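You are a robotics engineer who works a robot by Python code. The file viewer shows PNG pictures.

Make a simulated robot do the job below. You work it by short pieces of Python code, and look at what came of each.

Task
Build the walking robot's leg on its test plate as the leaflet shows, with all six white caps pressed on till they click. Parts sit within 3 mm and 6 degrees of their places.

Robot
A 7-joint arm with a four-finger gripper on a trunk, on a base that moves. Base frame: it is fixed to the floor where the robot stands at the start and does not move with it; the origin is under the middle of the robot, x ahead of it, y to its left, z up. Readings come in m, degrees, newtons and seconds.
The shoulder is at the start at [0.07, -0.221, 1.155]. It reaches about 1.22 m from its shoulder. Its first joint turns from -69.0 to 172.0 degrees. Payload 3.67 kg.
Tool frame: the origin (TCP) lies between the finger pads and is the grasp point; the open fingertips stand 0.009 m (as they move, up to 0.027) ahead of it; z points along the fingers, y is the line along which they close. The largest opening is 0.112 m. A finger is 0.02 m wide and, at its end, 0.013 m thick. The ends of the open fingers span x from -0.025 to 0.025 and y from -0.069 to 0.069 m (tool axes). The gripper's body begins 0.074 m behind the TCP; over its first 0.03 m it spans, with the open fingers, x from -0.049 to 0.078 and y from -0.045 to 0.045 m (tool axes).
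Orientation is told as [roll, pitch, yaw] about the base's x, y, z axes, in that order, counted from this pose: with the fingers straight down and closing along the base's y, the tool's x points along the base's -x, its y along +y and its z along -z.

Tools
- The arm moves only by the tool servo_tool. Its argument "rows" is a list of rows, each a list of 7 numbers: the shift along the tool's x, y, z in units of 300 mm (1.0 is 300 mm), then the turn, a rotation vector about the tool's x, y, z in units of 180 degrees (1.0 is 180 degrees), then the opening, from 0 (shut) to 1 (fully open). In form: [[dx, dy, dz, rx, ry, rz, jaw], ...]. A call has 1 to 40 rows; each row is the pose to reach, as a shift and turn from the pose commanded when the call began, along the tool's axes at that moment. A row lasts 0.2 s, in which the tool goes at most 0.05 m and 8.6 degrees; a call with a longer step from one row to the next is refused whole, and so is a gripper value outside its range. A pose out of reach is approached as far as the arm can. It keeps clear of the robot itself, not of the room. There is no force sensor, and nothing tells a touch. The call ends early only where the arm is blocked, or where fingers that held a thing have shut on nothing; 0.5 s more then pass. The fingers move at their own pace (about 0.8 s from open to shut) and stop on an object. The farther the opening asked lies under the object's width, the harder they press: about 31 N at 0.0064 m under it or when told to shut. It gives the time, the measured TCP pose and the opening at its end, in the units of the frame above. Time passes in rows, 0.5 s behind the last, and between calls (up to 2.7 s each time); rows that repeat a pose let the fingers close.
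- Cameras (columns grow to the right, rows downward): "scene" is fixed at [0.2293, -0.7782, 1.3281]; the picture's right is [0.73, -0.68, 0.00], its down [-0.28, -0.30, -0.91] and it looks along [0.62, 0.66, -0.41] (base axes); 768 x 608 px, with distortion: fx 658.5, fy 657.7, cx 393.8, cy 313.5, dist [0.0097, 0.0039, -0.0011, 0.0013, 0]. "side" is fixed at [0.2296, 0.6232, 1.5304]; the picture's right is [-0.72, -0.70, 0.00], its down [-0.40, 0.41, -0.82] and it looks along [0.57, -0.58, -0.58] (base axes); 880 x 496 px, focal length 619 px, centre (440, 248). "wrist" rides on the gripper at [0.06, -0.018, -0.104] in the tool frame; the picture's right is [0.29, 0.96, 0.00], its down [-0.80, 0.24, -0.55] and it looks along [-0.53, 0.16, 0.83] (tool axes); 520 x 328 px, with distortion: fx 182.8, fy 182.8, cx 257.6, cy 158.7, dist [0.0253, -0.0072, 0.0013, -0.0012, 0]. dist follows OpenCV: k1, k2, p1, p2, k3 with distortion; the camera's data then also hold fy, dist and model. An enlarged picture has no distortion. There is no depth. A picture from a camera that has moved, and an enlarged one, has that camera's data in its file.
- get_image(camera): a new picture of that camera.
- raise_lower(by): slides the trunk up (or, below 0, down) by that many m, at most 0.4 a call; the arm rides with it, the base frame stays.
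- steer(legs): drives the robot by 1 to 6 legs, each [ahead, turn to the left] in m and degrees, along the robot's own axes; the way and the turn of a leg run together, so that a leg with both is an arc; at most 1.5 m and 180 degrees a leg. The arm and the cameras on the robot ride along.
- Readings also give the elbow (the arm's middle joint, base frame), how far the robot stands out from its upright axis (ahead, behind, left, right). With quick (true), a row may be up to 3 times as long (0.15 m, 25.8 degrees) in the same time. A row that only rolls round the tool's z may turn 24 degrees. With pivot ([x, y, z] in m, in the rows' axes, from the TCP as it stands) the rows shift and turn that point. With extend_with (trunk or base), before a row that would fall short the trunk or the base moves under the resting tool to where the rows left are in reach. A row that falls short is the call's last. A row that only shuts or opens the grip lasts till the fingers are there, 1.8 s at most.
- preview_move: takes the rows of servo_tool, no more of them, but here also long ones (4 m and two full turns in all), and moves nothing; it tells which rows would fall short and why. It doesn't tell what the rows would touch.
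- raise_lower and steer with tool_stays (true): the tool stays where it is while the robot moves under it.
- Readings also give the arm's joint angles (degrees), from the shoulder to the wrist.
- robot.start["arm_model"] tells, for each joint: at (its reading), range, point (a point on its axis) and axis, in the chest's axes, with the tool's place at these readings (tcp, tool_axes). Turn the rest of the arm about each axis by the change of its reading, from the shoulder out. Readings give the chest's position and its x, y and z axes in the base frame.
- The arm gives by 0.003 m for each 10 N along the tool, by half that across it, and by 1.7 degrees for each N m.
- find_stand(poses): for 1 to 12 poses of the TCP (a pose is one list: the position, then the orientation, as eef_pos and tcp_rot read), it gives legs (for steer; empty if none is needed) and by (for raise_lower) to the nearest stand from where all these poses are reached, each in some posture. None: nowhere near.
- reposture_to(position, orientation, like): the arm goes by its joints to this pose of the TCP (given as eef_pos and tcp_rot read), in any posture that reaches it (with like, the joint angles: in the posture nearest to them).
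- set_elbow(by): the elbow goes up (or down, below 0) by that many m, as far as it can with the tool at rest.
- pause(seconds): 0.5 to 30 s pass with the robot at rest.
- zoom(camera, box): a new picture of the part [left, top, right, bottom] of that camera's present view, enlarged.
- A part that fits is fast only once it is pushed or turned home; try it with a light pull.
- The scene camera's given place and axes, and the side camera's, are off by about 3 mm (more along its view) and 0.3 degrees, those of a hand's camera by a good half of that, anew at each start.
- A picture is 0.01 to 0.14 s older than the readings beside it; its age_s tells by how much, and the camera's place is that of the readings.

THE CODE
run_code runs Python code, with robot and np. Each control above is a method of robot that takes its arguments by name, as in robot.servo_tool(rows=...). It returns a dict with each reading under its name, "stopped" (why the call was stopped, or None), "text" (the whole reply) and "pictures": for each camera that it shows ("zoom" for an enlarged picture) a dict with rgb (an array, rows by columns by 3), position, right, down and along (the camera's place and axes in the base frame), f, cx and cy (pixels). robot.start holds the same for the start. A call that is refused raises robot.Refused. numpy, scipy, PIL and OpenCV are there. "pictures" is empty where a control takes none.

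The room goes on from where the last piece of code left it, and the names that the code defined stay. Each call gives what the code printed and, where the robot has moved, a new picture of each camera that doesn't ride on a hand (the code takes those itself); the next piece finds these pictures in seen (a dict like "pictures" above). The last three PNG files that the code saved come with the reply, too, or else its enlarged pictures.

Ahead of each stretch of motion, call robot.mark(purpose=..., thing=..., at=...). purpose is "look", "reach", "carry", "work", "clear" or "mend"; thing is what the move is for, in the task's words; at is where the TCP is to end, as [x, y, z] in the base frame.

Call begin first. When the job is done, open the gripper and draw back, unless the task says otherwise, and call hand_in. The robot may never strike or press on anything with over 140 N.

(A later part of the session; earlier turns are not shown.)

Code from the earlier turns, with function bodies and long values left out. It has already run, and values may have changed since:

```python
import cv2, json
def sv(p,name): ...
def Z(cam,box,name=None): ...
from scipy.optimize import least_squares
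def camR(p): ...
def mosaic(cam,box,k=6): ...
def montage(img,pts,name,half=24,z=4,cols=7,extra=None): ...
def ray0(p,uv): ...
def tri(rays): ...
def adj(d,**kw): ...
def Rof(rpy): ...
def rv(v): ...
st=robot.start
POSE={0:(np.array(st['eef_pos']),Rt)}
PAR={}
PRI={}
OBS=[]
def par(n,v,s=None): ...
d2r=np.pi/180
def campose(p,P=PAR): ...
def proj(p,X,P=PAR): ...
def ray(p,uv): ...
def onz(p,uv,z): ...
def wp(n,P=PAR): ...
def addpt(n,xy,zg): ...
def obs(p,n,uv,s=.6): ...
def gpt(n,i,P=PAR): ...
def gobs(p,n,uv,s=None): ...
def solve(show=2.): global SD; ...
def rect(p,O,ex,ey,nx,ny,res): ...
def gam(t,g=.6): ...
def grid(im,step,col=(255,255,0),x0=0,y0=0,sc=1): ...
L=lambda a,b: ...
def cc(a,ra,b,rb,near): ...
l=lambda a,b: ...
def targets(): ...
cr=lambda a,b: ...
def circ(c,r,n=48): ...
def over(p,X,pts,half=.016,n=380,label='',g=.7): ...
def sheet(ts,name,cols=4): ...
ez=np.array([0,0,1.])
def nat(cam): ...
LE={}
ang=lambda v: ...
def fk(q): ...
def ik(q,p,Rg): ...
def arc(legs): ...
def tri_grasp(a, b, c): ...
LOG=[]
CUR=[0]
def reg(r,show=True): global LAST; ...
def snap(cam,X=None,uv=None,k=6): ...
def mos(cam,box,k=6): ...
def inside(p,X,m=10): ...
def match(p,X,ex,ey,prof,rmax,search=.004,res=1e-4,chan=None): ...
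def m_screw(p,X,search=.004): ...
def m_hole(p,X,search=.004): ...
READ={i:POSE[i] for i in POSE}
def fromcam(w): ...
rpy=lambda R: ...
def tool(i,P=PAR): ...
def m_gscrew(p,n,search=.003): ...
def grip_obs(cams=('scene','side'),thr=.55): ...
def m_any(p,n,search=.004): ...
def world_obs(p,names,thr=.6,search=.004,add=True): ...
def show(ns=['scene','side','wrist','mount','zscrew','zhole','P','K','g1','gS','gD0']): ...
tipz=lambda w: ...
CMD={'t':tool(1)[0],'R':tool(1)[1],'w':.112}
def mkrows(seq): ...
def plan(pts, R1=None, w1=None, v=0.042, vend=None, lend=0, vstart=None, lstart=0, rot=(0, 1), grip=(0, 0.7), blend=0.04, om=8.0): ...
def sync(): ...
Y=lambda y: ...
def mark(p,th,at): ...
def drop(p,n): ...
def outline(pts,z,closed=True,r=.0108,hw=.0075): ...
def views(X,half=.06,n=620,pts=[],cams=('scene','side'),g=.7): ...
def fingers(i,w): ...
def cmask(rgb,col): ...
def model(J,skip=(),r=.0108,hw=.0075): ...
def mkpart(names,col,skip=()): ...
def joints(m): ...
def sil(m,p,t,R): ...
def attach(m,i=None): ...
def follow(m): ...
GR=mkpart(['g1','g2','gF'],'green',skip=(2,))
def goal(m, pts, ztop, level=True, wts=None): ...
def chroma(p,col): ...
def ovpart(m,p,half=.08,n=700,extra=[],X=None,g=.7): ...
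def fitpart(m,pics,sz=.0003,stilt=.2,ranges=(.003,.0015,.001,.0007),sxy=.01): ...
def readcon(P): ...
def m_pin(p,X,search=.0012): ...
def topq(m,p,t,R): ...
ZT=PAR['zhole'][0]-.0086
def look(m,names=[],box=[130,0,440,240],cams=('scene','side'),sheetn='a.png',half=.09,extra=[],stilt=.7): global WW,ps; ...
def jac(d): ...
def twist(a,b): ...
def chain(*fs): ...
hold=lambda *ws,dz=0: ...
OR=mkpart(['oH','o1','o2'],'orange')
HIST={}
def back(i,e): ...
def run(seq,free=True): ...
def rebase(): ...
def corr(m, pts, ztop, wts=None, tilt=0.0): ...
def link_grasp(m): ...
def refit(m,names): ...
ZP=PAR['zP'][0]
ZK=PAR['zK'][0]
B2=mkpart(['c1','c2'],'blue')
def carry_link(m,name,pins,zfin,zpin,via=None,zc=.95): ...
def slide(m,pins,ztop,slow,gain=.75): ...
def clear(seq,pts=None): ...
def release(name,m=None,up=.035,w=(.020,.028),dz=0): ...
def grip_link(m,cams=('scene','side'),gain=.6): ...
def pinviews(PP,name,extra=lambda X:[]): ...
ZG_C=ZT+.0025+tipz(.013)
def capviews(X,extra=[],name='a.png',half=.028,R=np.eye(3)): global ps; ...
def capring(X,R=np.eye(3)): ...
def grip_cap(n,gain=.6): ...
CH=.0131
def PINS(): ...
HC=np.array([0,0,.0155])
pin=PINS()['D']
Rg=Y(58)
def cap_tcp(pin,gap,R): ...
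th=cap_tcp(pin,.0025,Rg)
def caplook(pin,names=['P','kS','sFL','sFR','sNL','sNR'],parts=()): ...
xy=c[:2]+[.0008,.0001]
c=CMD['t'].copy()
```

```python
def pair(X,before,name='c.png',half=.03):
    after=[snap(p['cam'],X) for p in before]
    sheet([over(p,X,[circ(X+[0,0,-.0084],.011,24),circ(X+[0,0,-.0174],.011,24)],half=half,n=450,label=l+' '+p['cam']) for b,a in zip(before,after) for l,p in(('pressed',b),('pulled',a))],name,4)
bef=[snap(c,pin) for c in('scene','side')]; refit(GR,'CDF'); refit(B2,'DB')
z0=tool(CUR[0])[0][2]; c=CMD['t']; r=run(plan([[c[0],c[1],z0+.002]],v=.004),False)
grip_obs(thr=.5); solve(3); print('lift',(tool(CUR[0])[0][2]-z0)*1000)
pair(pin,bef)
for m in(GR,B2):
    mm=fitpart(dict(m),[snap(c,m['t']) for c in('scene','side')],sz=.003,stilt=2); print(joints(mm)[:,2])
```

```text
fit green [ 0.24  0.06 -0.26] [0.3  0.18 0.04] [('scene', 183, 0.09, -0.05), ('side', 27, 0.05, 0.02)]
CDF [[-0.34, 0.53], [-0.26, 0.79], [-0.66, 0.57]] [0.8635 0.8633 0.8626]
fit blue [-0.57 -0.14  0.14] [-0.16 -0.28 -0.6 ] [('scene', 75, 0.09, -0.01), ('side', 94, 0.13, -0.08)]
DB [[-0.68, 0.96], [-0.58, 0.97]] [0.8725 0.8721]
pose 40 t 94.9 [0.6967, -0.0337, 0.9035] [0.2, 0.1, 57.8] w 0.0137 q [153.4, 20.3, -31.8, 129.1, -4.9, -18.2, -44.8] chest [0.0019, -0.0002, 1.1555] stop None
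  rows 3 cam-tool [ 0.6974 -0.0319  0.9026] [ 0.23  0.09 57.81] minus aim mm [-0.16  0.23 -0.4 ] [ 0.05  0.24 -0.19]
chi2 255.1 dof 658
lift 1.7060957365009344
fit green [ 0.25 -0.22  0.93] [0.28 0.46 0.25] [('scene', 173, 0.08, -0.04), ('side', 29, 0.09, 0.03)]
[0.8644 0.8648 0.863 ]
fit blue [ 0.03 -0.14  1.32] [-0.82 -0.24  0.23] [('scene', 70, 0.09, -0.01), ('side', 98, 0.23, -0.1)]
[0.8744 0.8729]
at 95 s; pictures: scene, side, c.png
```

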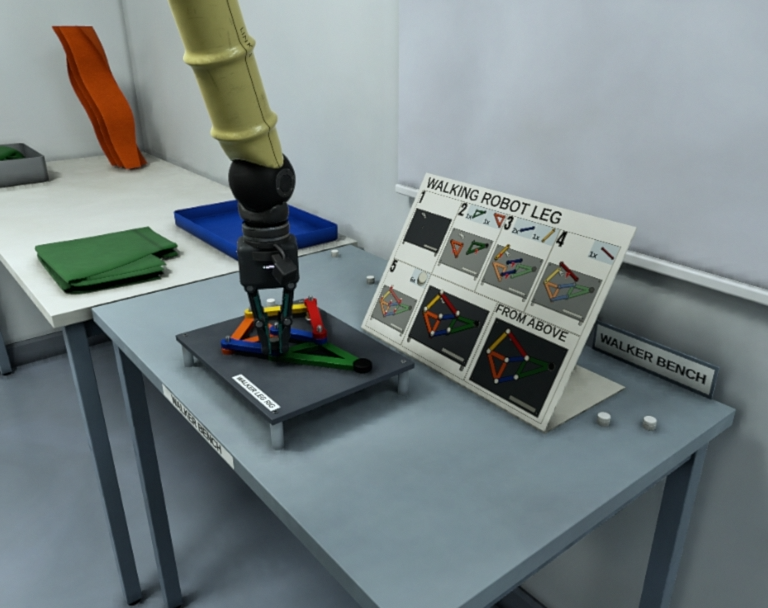

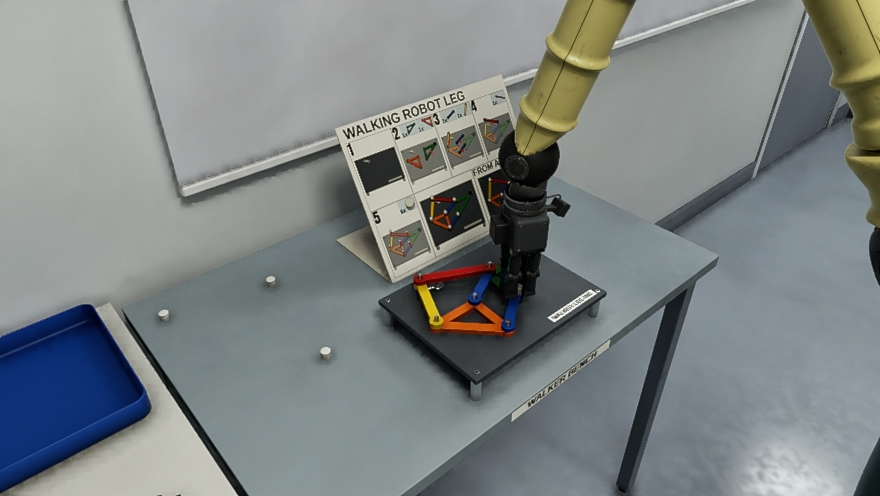

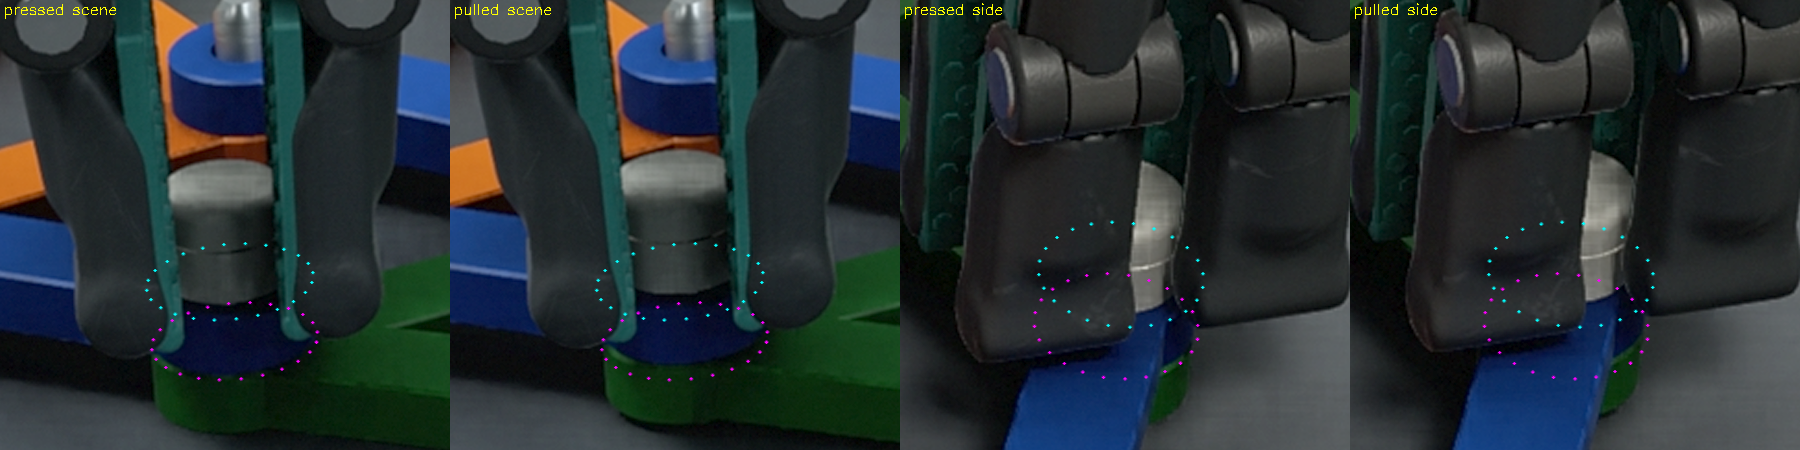

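```python
def release_cap(dz,up=.025):
    c=CMD['t'].copy(); mark('clear','white cap',c+up*ez)
    r=run(chain(hold(*(((CMD['w'],) if dz else ())+(.018,.027)),dz=dz),lambda:plan([c+up*ez],w1=.029,vstart=.012,lstart=.008))); rebase()
release_cap(-.0018)
g=PAR['cF']; c=CMD['t']
sq=plan([[c[0]+.005,c[1]-.015,.94],[.82,-.45,.93],[g[0],g[1]-.008,.875],[*g,ZG_C+.012],[*g,ZG_C+.003]],Y(58),.029,vend=.004,lend=.004,rot=(.05,.6),grip=(.1,.2),blend=.08)
cl=clear(sq); print(cl); assert cl[0]>.008
mark('reach','white cap',[*g,ZG_C]); r=run(sq); print(r['elbow'])
def look2(names,cams=('scene','side'),box=[150,40,450,240]):
    global WW
    tl=grip_obs(cams,thr=.5); WW=mos('wrist',box); tl+=world_obs(WW,names,search=.003,thr=.8)
    if tl: sheet(tl,'b.png',8)
    solve(3); t,R=tool(CUR[0]); print('tool',t,rpy(R).round(2),'minus aim',((t-CMD['t'])*1000).round(2))
look2(['cF','cE'],('scene',)); capviews(wp('cF')); print(wp('cF'),wp('cE'))
refit(OR,'PAB'); refit(GR,'CDF'); refit(B2,'DB')
def seated(keys,name='c.png'):
    PP=PINS(); tl=[]
    for cam in('scene','side'):
        for k in keys:
            X=PP[k]+(CH-.008)*ez; tl.append(over(snap(cam,X),X-.01*ez,capring(X),half=.02,n=300 if len(keys)>3 else 450,label=k))
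    sheet(tl,name,max(2,len(keys)))
seated('D')
```

```text
pose 41 t 96.9 [0.6976, -0.0322, 0.928] [0.0, 0.3, 57.7] w 0.0295 q [155.8, 18.3, -32.4, 129.3, -4.2, -20.7, -45.2] chest [0.0019, -0.0002, 1.1557] stop None
  rows 6 cam-tool [ 0.6978 -0.0306  0.9279] [-0.08  0.16 57.84] minus aim mm [ 0.21  1.61 -0.05] [-0.18  0.02 -0.16]
rebase [-0.04  0.04  0.03] [-0.01  0.   -0.01]
(0.0108, 'body', 17)
pose 42 t 101.4 [1.0128, -0.4697, 0.8393] [-0.3, -0.2, 57.4] w 0.0298 q [140.9, 51.4, -54.2, 70.9, 11.8, -47.3, -88.1] chest [0.0241, -0.0238, 1.1577] stop None
  rows 20 cam-tool [ 1.0138 -0.469   0.8393] [-0.08 -0.18 57.44] minus aim mm [-0.45 -2.49  7.3 ] [ 0.11 -0.16 -0.56]
[0.656, -0.2556, 1.3742]
cF 0.36 [-3.   1.5]; cE 0.32 [0.5 3. ]; 
chi2 259.3 dof 666
tool [ 1.0134 -0.4694  0.8393] [-0.17 -0.19 57.43] minus aim [-0.77 -2.9   7.3 ]
[ 1.0142 -0.4664  0.8136] [ 0.9769 -0.4178  0.8136]
fit orange [-0.03 -0.06  0.03] [-0.09 -0.01  0.07] [('scene', 174, 0.09, -0.08), ('side', 194, 0.13, -0.13)]
PAB [[-0.55, 0.32], [-0.31, 0.32], [-0.56, 0.67]] [0.8636 0.8633 0.863 ]
fit green [-0.6  -0.42  0.12] [-0.18 -0.19 -0.19] [('scene', 204, 0.08, -0.06), ('side', 184, 0.14, -0.14)]
CDF [[-0.81, 0.05], [-0.69, 0.54], [-1.45, 0.08]] [0.8636 0.8631 0.863 ]
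fit blue [ 0.12 -0.29 -0.07] [0.23 0.07 0.08] [('scene', 123, 0.11, -0.03), ('side', 131, 0.11, -0.08)]
DB [[-0.48, 0.7], [-0.48, 0.66]] [0.8723 0.8722]
at 102 s; pictures: scene, side, b.png, a.png, c.png
```

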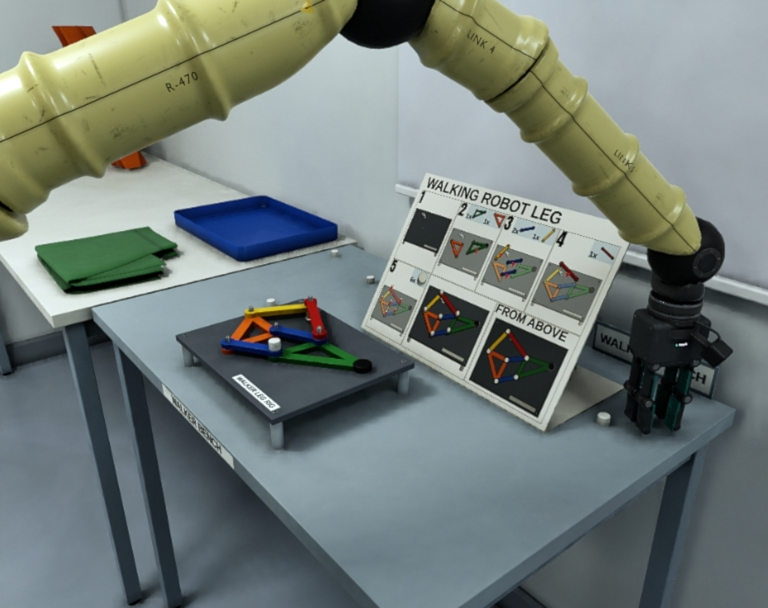

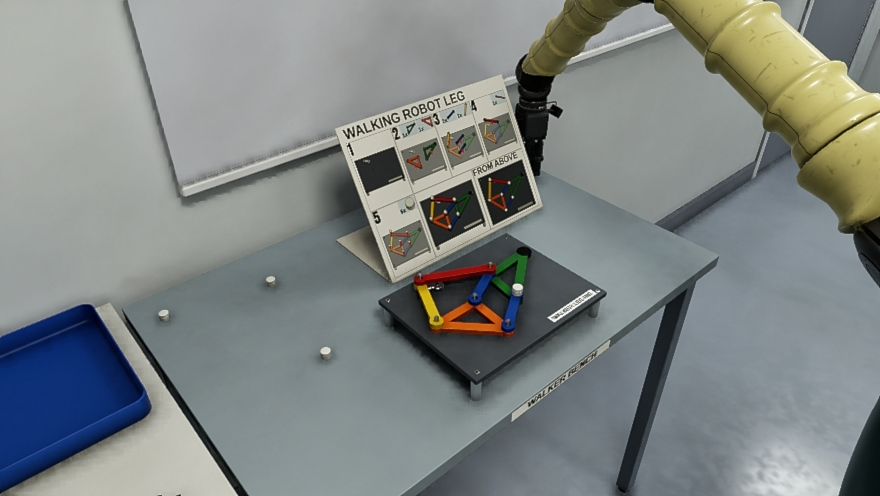

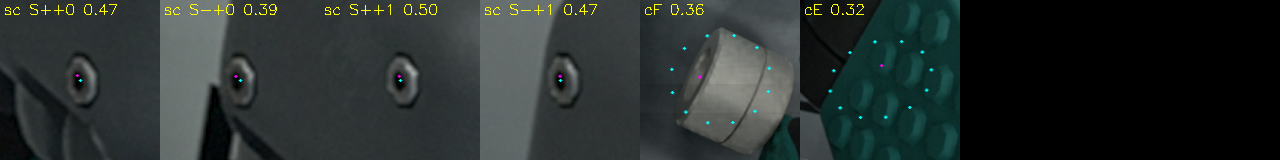

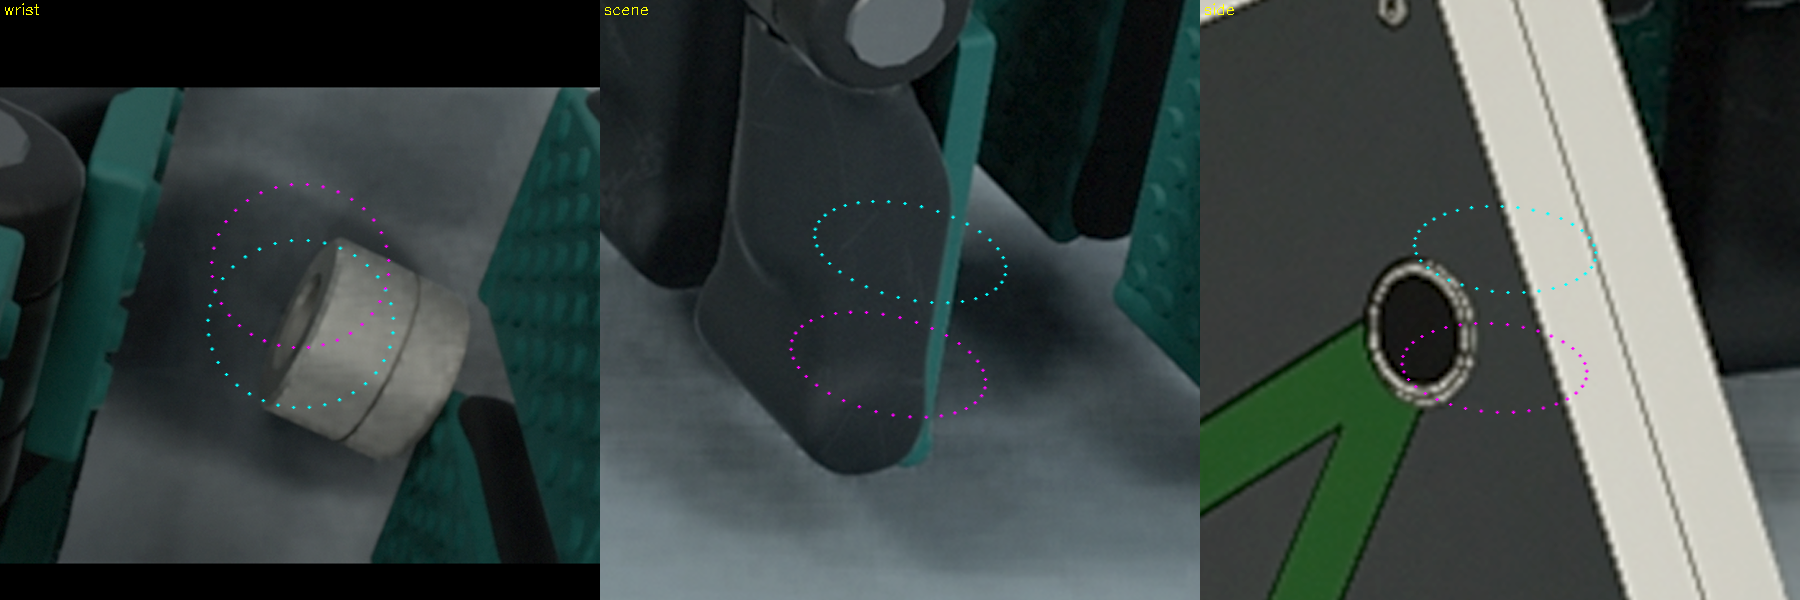

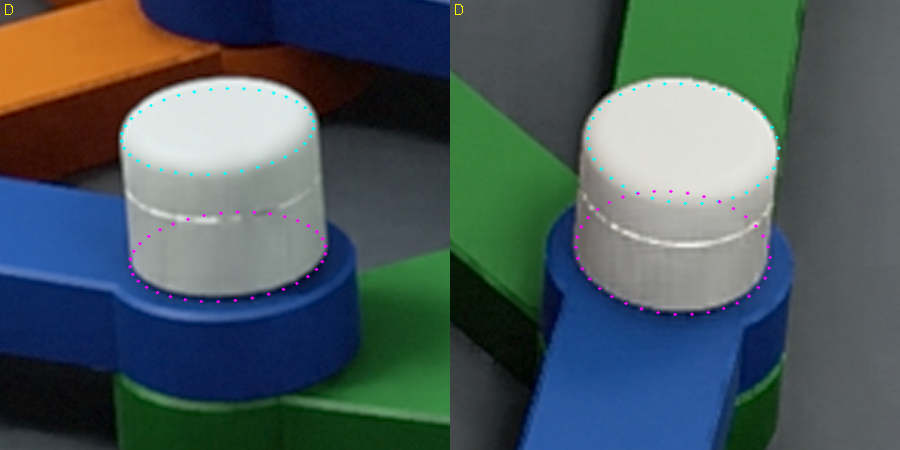

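```python
print(r['text'])
for i,d in LOG:
    if i in(1,8,14,20,25,35,39,40,41,42):
        t,R,_,_=fk(np.array(d['joint angles'])); Rc=np.array(d['chest axes']).T
        print(i,d['chest position'],d['chest axes'][2],d['robot x, y, heading'],d['trunk travel left (down, up)'],'fk',Rc@t+d['chest position'],rpy(Rc@R).round(2))
W=mos('wrist',[130,40,450,250]); sv(gam(W['rgb'],.7),'a.png')
p=snap('scene',wp('cF')+.02*ez); sv(gam(p['rgb'],.7),'b.png')
p=snap('scene',uv=(650,270),k=3); sv(gam(p['rgb'],.7),'c.png')
```

```text
time_s: 101.4
eef_pos: [1.0128, -0.4697, 0.8393]
tcp_rot: [-0.3, -0.2, 57.4]
width: 0.0298
joint angles: [140.9, 51.4, -54.2, 70.9, 11.8, -47.3, -88.1]
elbow: [0.656, -0.2556, 1.3742]
joints allow a turn about the tool's z of: [280.0, -110.0]
trunk travel left (down, up): [-0.603, 0.237]
robot x, y, heading: [-0.001, -0.0045, 45.3]
stands out: [0.432, 0.28, 0.301, 1.114]
chest position: [0.0241, -0.0238, 1.1577]
chest axes: [[0.7018, 0.7124, -0.0001], [-0.7121, 0.7015, 0.0292], [0.0208, -0.0204, 0.9996]]
1 [0.0015, 0.0, 1.1545] [0.0005, -0.0005, 1.0] [-0.001, -0.0044, 45.4] [-0.603, 0.237] fk [0.7097 0.0976 1.1755] [ 0.02  0.01 45.4 ]
8 [0.0009, -0.0006, 1.1558] [0.0004, -0.0002, 1.0] [-0.001, -0.0044, 45.3] [-0.603, 0.237] fk [0.9833 0.3151 0.8294] [  0.39   0.23 -69.68]
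14 [0.0004, -0.0005, 1.1552] [0.0006, -0.0004, 1.0] [-0.001, -0.0044, 45.3] [-0.603, 0.237] fk [ 0.7299 -0.3286  0.8331] [-0.3  -0.03 10.81]
20 [0.0006, -0.0005, 1.1554] [0.0008, -0.0004, 1.0] [-0.001, -0.0044, 45.3] [-0.603, 0.237] fk [ 0.7976 -0.4212  0.8339] [  0.12  -0.21 -44.33]
25 [0.0005, -0.0003, 1.1553] [0.0007, -0.0003, 1.0] [-0.001, -0.0044, 45.3] [-0.603, 0.237] fk [1.0534 0.109  0.8328] [ -0.07   0.02 -13.61]
35 [0.0004, -0.0001, 1.1542] [0.0007, -0.0003, 1.0] [-0.001, -0.0045, 45.3] [-0.603, 0.237] fk [ 0.8002 -0.2341  0.8311] [ 0.04  0.15 57.87]
39 [-0.0008, -0.0007, 1.1548] [-0.001, -0.0002, 1.0] [-0.001, -0.0044, 45.3] [-0.603, 0.237] fk [ 0.6964 -0.0318  0.9014] [ 0.04  0.14 57.92]
40 [0.0019, -0.0002, 1.1555] [0.0005, -0.0002, 1.0] [-0.001, -0.0044, 45.3] [-0.603, 0.237] fk [ 0.6984 -0.0329  0.9049] [ 0.21  0.1  57.77]
41 [0.0019, -0.0002, 1.1557] [0.0006, -0.0002, 1.0] [-0.001, -0.0044, 45.3] [-0.603, 0.237] fk [ 0.6985 -0.031   0.9303] [-0.17  0.13 57.86]
42 [0.0241, -0.0238, 1.1577] [0.0208, -0.0204, 0.9996] [-0.001, -0.0045, 45.3] [-0.603, 0.237] fk [ 1.0133 -0.4691  0.8399] [-0.16 -0.27 57.41]
at 102 s; pictures: a.png, b.png, c.png
```

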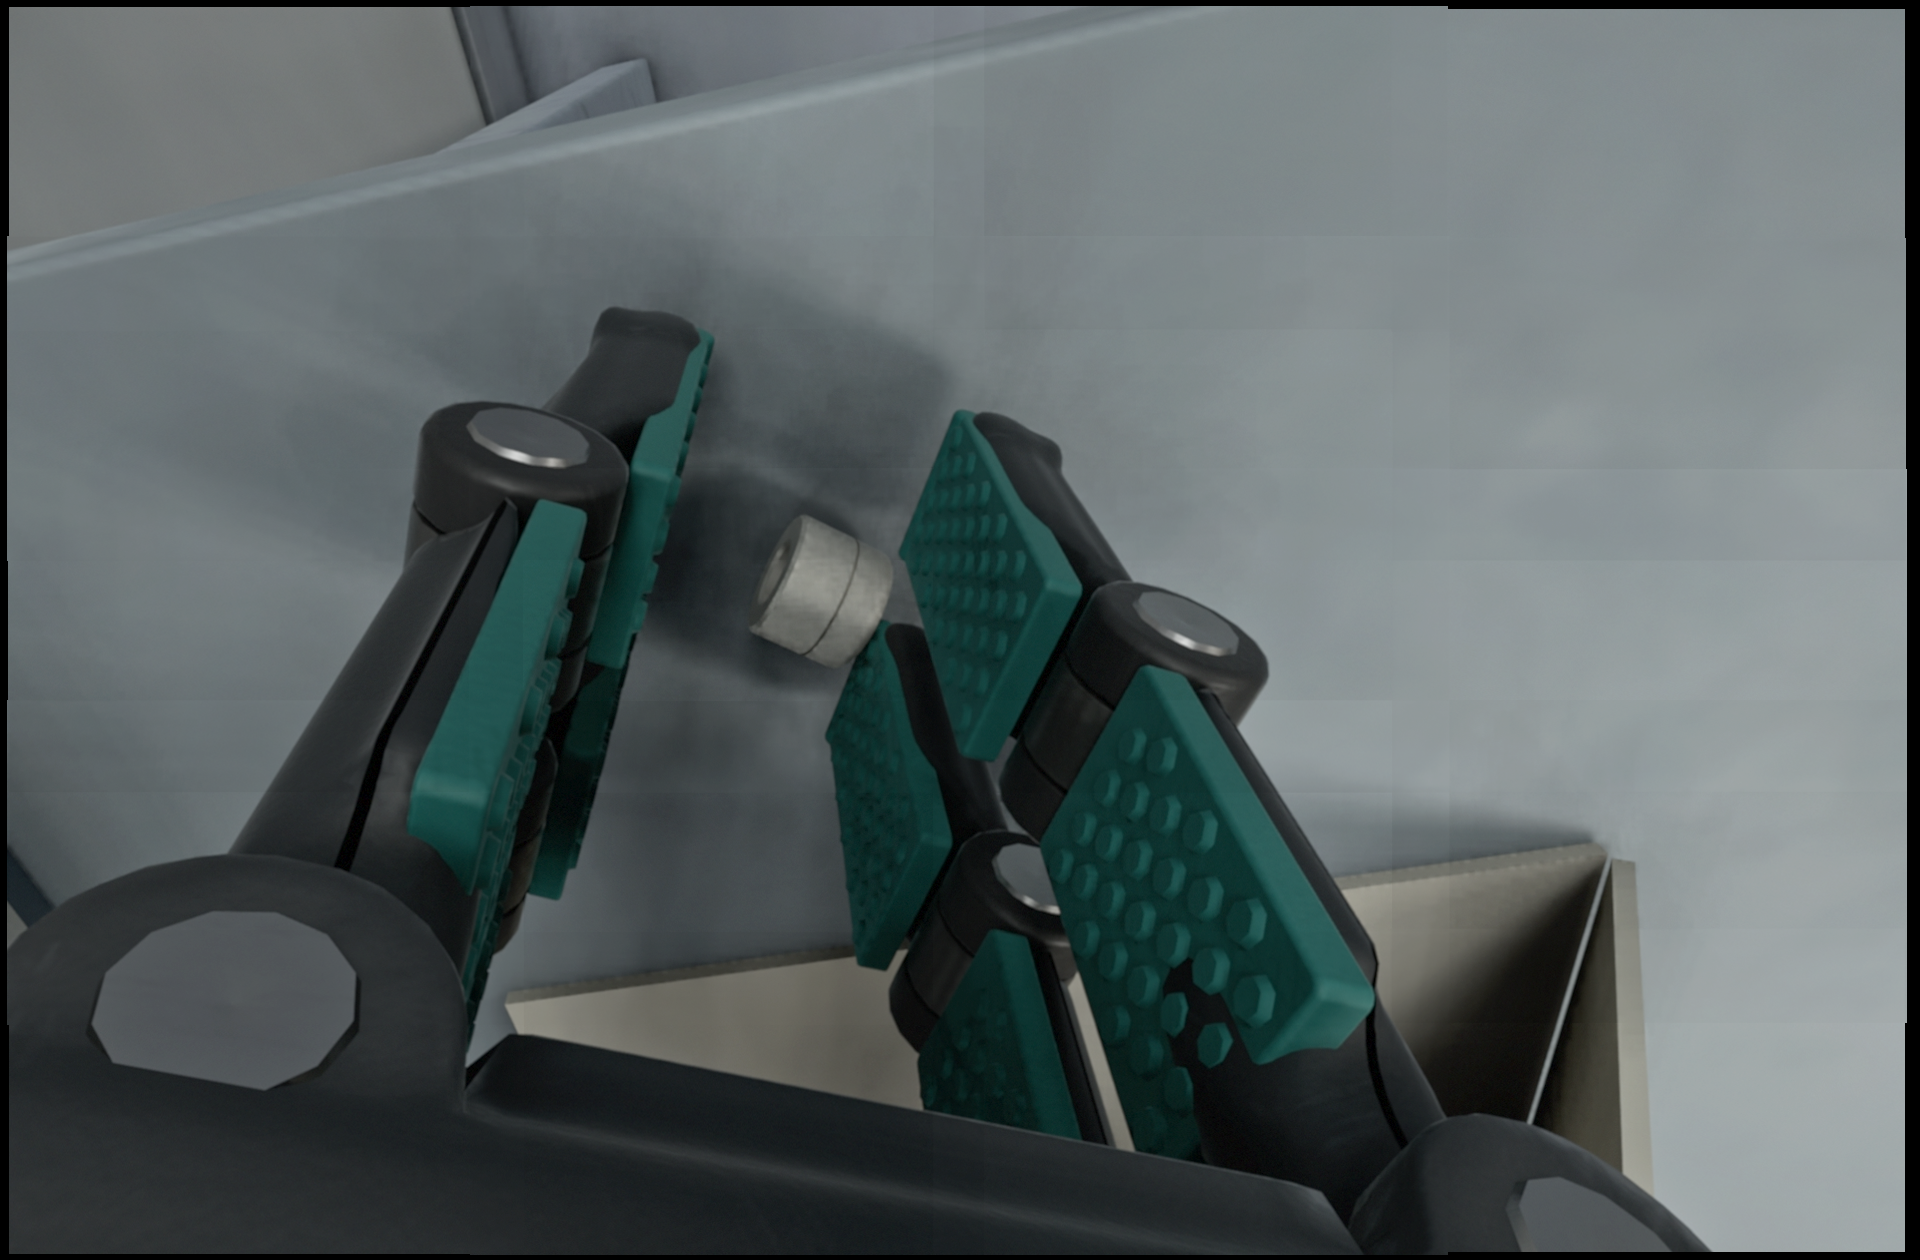

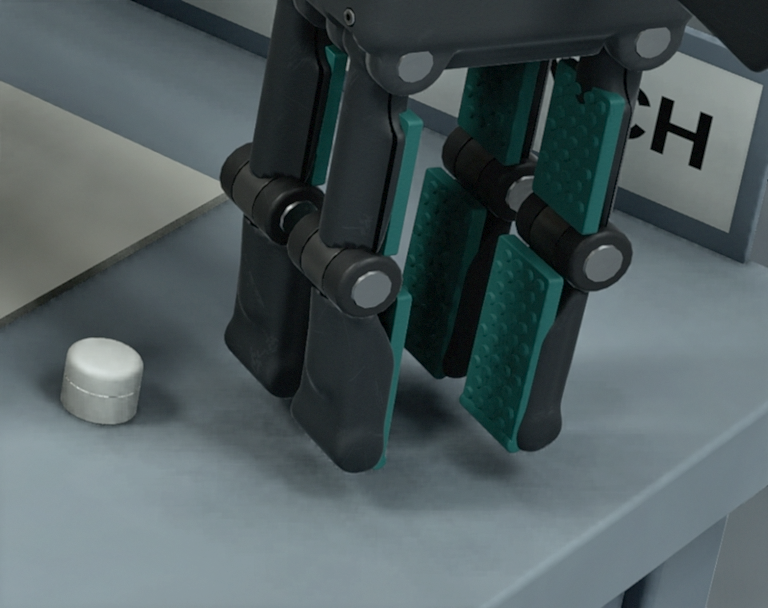

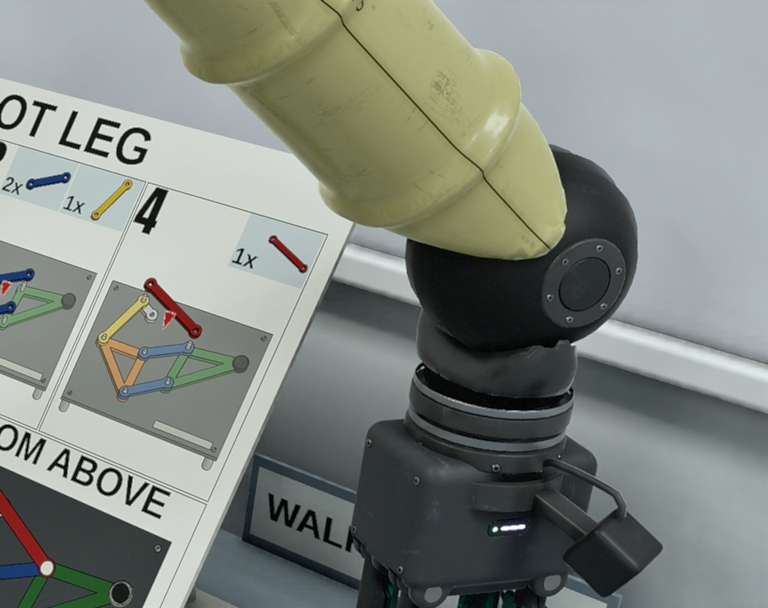

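```python
HIST.pop(42,None)
print(fromcam(W)[0],rpy(fromcam(W)[1]),tool(42)[0])
def lying(c,az):
    d=np.array([np.cos(az*d2r),np.sin(az*d2r),0]); Rl=np.array([np.cross(ez,-d),ez,-d]).T; X=np.r_[c,ZT+.0085]-d*CH/2
    return capring(X,Rl)+[circ([0,0,-CH],.0045,16)@Rl.T+X,circ([0,0,-.0055],.0086,36)@Rl.T+X]
a=onz(W,(777,571),ZT+.0085); print(a)
def fitly(p,hole,band,x0):
    def res(x):
        Q=lying(x[:2],x[2]); e=[]
        for pts,q in((hole,Q[1]),(band,Q[3])):
            uv=proj(p,q).astype(np.float32); e+=[cv2.pointPolygonTest(uv,tuple(map(float,u)),True) for u in pts]
        return e
    s=least_squares(res,x0,x_scale=[1e-3,1e-3,1],diff_step=[2e-5,4e-5,5e-3]); print(s.x,np.round(s.fun,1)); return s.x
x=fitly(W,[(803,517),(751,626),(764,566),(783,531)],[(859,541),(851,585),(828,628),(801,654)],[a[0]-.0055,a[1]+.0035,-35])
pc=snap('scene',LE['BR'][0]); ps2=snap('side',LE['TL'][0])
sheet([over(W,np.r_[x[:2],ZT+.0085],lying(x[:2],x[2]),half=.018,n=600),over(pc,LE['BR'][0],[LE['BR'][0]],n=600),over(ps2,LE['TL'][0],[LE['TL'][0]],n=600)],'a.png',3)
```

```text
[ 1.0153 -0.4699  0.8346] [ 0.1007 -0.1789 57.6542] [ 1.0134 -0.4694  0.8393]
[ 1.0145 -0.4649  0.8087]
[  1.0098  -0.4602 -46.992 ] [ 1.6  0.6 -0.4 -3.  -1.6  0.4 -0.8 -2.2]
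at 102 s; pictures: a.png
```

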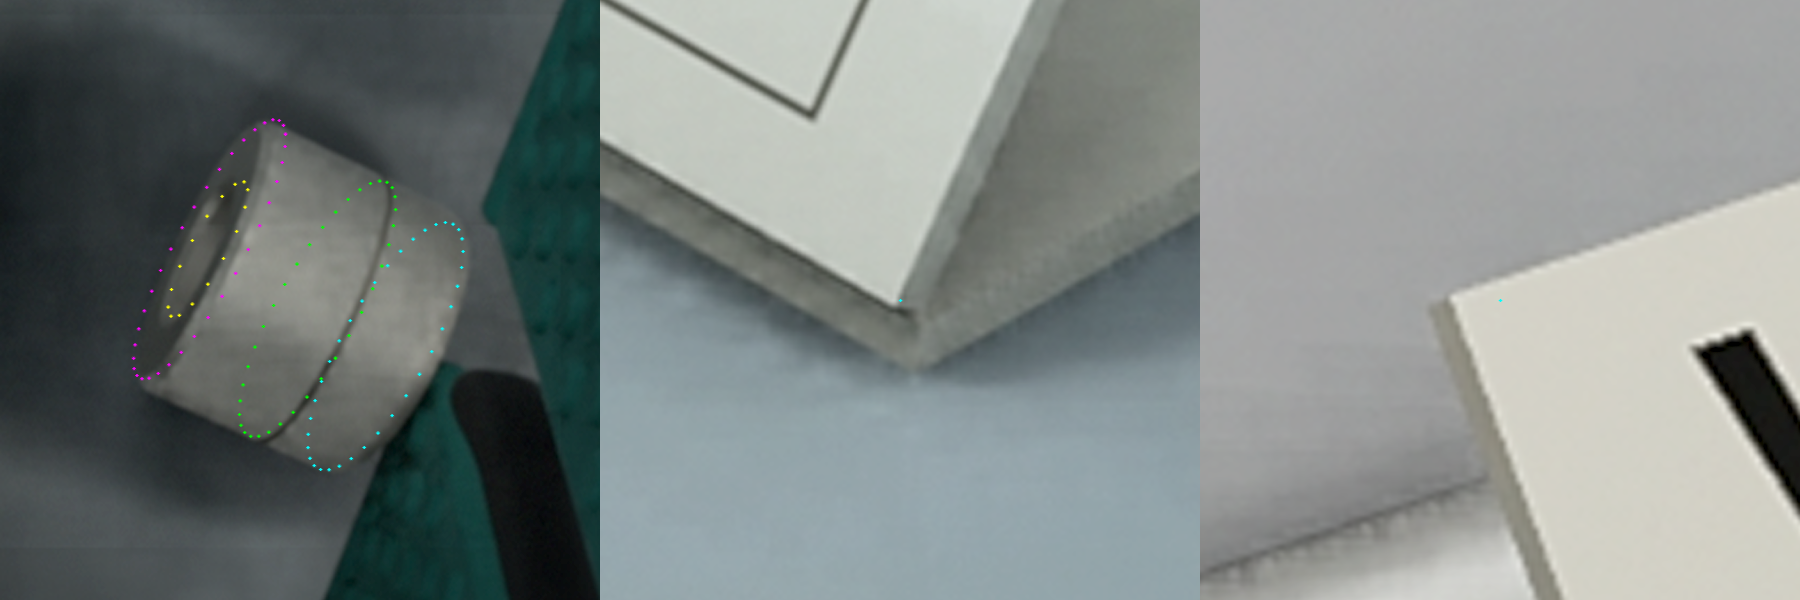

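```python
OBS[:]=[o for o in OBS if o[0]['pose']!=42]; READ.pop(42); PAR.pop('pose42'); PRI.pop('pose42')
W=mos('wrist',[130,40,450,250]); POSE[42]=fromcam(W); print(POSE[42][0]); tl=grip_obs(('scene',),thr=.42); solve(3); print(tool(42)[0])
def lying(c,az,el=0):
    d=np.array([np.cos(az*d2r)*np.cos(el*d2r),np.sin(az*d2r)*np.cos(el*d2r),np.sin(el*d2r)]); e1=np.cross(ez,-d); e1/=np.linalg.norm(e1); Rl=np.array([e1,np.cross(-d,e1),-d]).T
    X=np.r_[c,ZT+.0085*np.cos(el*d2r)+CH/2*abs(np.sin(el*d2r))]-d*CH/2
    return capring(X,Rl)+[circ([0,0,-CH],.0045,16)@Rl.T+X,circ([0,0,-.0055],.0086,36)@Rl.T+X]
x=fitly(W,[(803,517),(751,626),(764,566),(783,531)],[(859,541),(851,585),(828,628),(801,654)],x)
now=robot.get_image(camera='side')['pictures']['side']['rgb']; old=st['pictures']['side']['rgb']
f=lambda a:cv2.cvtColor(a[100:230,340:500],cv2.COLOR_RGB2GRAY).astype(np.float32); print(cv2.phaseCorrelate(f(old),f(now)))
pc=snap('scene',wp('cF')); X=np.r_[x[:2],ZT+.0085]
sheet([over(W,X,lying(x[:2],x[2]),half=.018,n=800),over(pc,X,lying(x[:2],x[2])+fingers(42,.0298),half=.04,n=800)],'a.png',2)
t,R=tool(42); print((R.T@(X-t)*1000).round(1))
```

```text
[ 1.0153 -0.4699  0.8346]
chi2 264.9 dof 662
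[ 1.0154 -0.4686  0.8359]
[  1.0114  -0.461  -47.5908] [ 2.7  1.2  1.6 -1.5 -0.9  1.7  0.3 -0.6]
((-0.0027057474646454693, 0.5045020477965068), 0.9894213618614055)
[-4.2  7.3 27.3]
at 102 s; pictures: a.png
```

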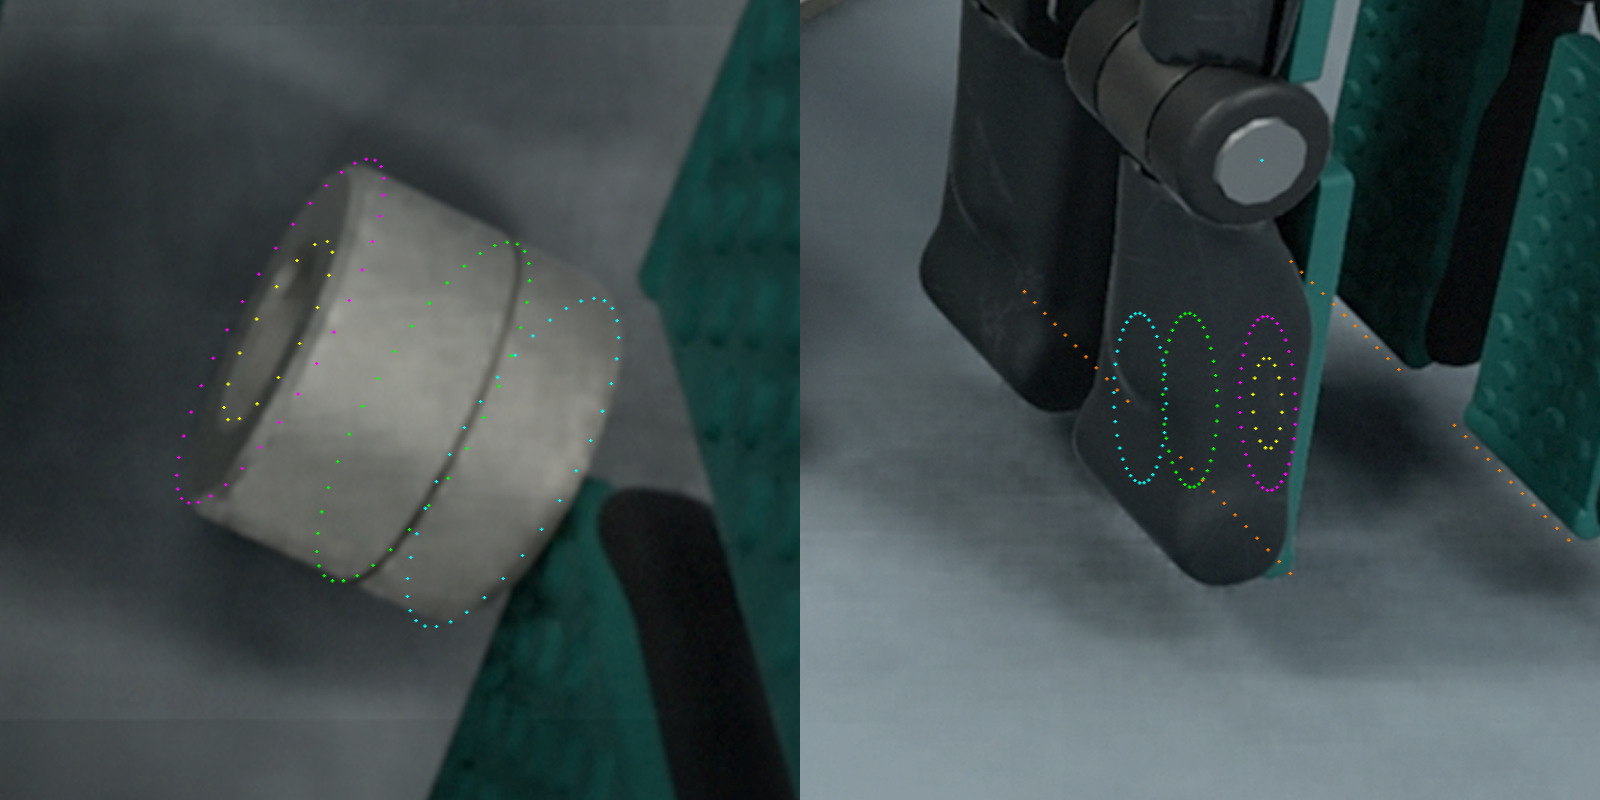

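```python
c=CMD['t']; u=CMD['R'][:,1]*.0015
sq=plan([c+u+.001*ez,c+u+.04*ez,[.98,-.505,.90],[.80,-.46,.93],[.72,-.32,.93]],v=.028,vstart=.003,lstart=.006,blend=.04)
print(clear(sq)); mark('mend','tipped white cap',[.72,-.32,.93]); r=run(sq,False); print(r['text'])
pc=snap('scene',wp('cF')); sheet([over(pc,X,lying(x[:2],x[2]),half=.04,n=800)],'a.png',1)
```

```text
(0.0088, 'body', 2)
pose 43 t 107.3 [0.7207, -0.3223, 0.9285] [0.1, -0.1, 57.9] w 0.0298 q [158.7, 27.8, -65.6, 120.9, 19.8, -27.0, -98.5] chest [0.001, -0.0005, 1.1555] stop None
  rows 20 cam-tool [ 0.7207 -0.3228  0.9297] [ 0.1  -0.17 57.92] minus aim mm [ 0.68 -2.8  -0.25] [ 0.2  -0.01 -0.08]
time_s: 107.3
eef_pos: [0.7207, -0.3223, 0.9285]
tcp_rot: [0.1, -0.1, 57.9]
width: 0.0298
joint angles: [158.7, 27.8, -65.6, 120.9, 19.8, -27.0, -98.5]
elbow: [0.5247, -0.1712, 1.5631]
joints allow a turn about the tool's z of: [310.0, -100.0]
trunk travel left (down, up): [-0.603, 0.237]
robot x, y, heading: [-0.001, -0.0044, 45.3]
stands out: [0.334, 0.28, 0.3, 0.797]
chest position: [0.001, -0.0005, 1.1555]
chest axes: [[0.7018, 0.7124, 0.0], [-0.7124, 0.7018, 0.0001], [0.0001, -0.0001, 1.0]]
at 107 s; pictures: scene, side, a.png
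```

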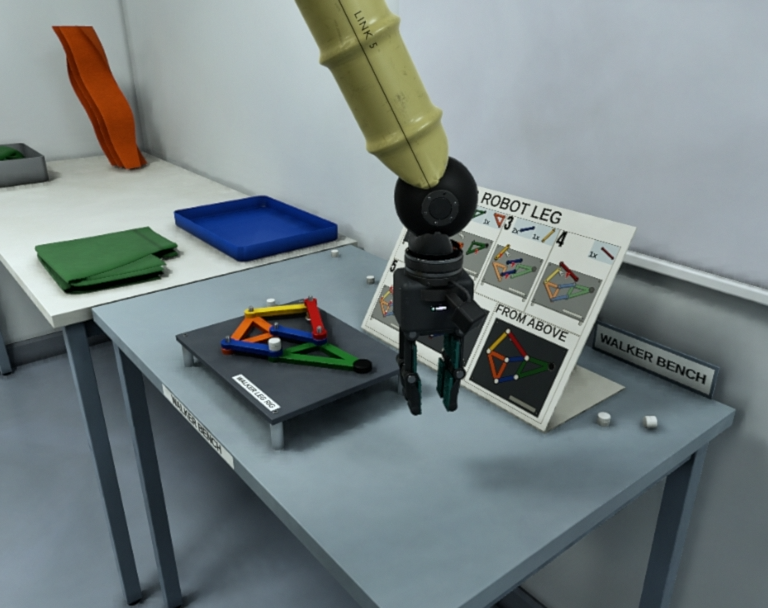

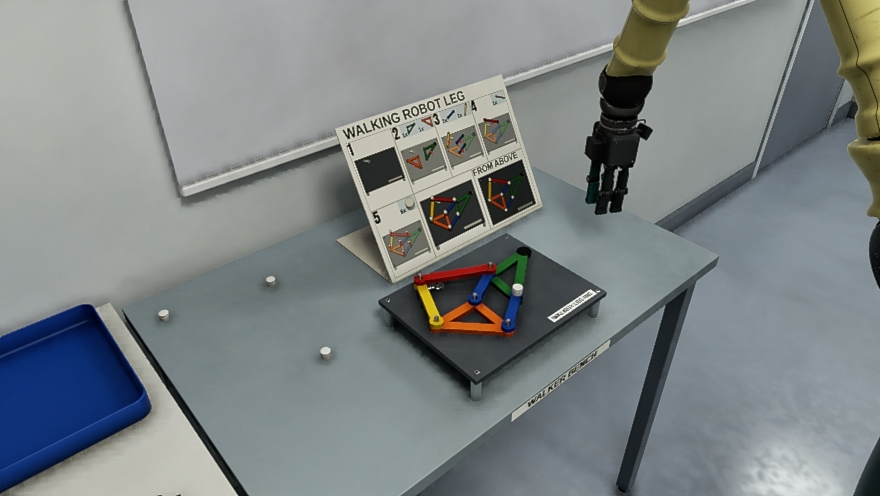

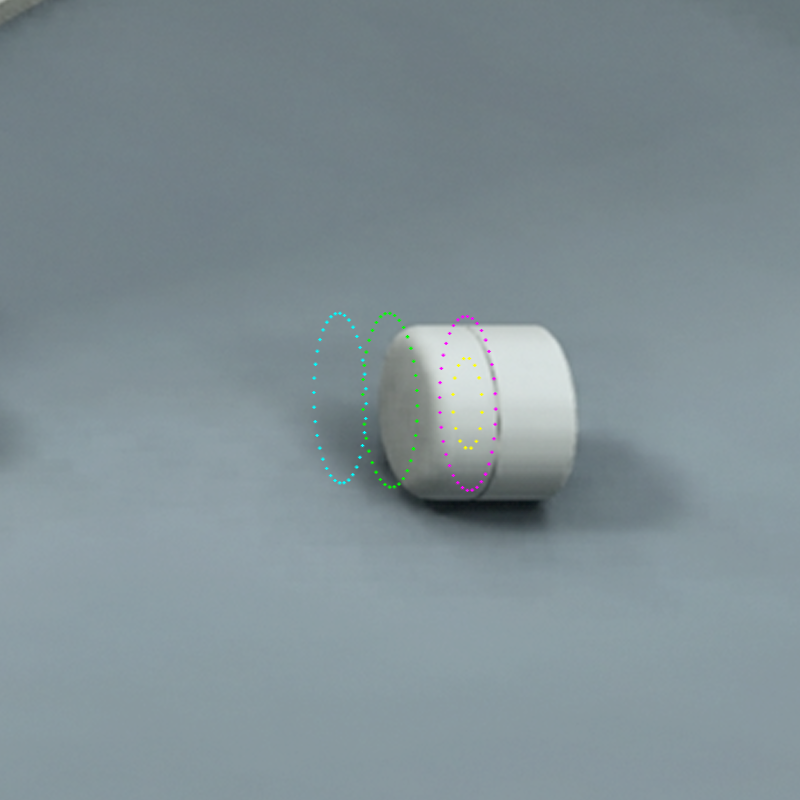

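```python
mark('mend','tipped white cap',[1.01,-.467,.85])
r=robot.steer(legs=[[0,-20],[.09,-15]],tool_stays=True); i=reg(r); print(r['text'])
READ[i]=POSE[i]; POSE[i]=fromcam(robot.get_image(camera='wrist')['pictures']['wrist'])
look2(['sFR','sNR'])
pc=snap('scene',wp('cF'))
def capsil(p,Qs): return cv2.convexHull(proj(p,np.vstack(Qs)).astype(np.float32))
def lyshape(c,az,el=0):
    d=np.array([np.cos(az*d2r)*np.cos(el*d2r),np.sin(az*d2r)*np.cos(el*d2r),np.sin(el*d2r)]); e1=np.cross(ez,-d); e1/=np.linalg.norm(e1); Rl=np.array([e1,np.cross(-d,e1),-d]).T
    X=np.r_[c,ZT+.0085*np.cos(el*d2r)+CH/2*abs(np.sin(el*d2r))]-d*CH/2
    return [circ([0,0,z],rr,48)@Rl.T+X for z,rr in((0,.0072),(-CH,.0085),(-.0056,.0085),(-.0013,.0085))]
sheet([over(pc,np.array([1.009,-.467,.8085]),lyshape([1.009,-.467],a)[:3],half=.016,n=600,label=str(a)) for a in(-47,-38,-30)],'a.png',3)
```

```text
pose 44 t 113.4 [0.7215, -0.3211, 0.929] [0.0, 0.2, 58.0] w 0.0298 q [146.5, 6.2, -26.7, 122.6, 21.7, -26.3, -92.8] chest [0.0848, 0.0277, 1.1539] stop None
time_s: 113.4
eef_pos: [0.7215, -0.3211, 0.929]
tcp_rot: [0.0, 0.2, 58.0]
width: 0.0298
joint angles: [146.5, 6.2, -26.7, 122.6, 21.7, -26.3, -92.8]
elbow: [0.5135, -0.1904, 1.5655]
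trunk travel left (down, up): [-0.602, 0.238]
robot x, y, heading: [0.0832, 0.0279, 10.5]
stands out: [0.631, 0.28, 0.3, 0.541]
chest position: [0.0848, 0.0277, 1.1539]
chest axes: [[0.9829, 0.1842, -0.0002], [-0.1842, 0.9829, 0.0002], [0.0003, -0.0002, 1.0]]
sFR 0.32 [ 3.  -1.8]; sNR 0.9 [1.54 1.28]; 
chi2 272.2 dof 678
tool [ 0.7213 -0.3211  0.9291] [-0.06  0.18 58.05] minus aim [ 1.28 -1.1  -0.88]
at 113 s; pictures: scene, side, b.png, a.png
```

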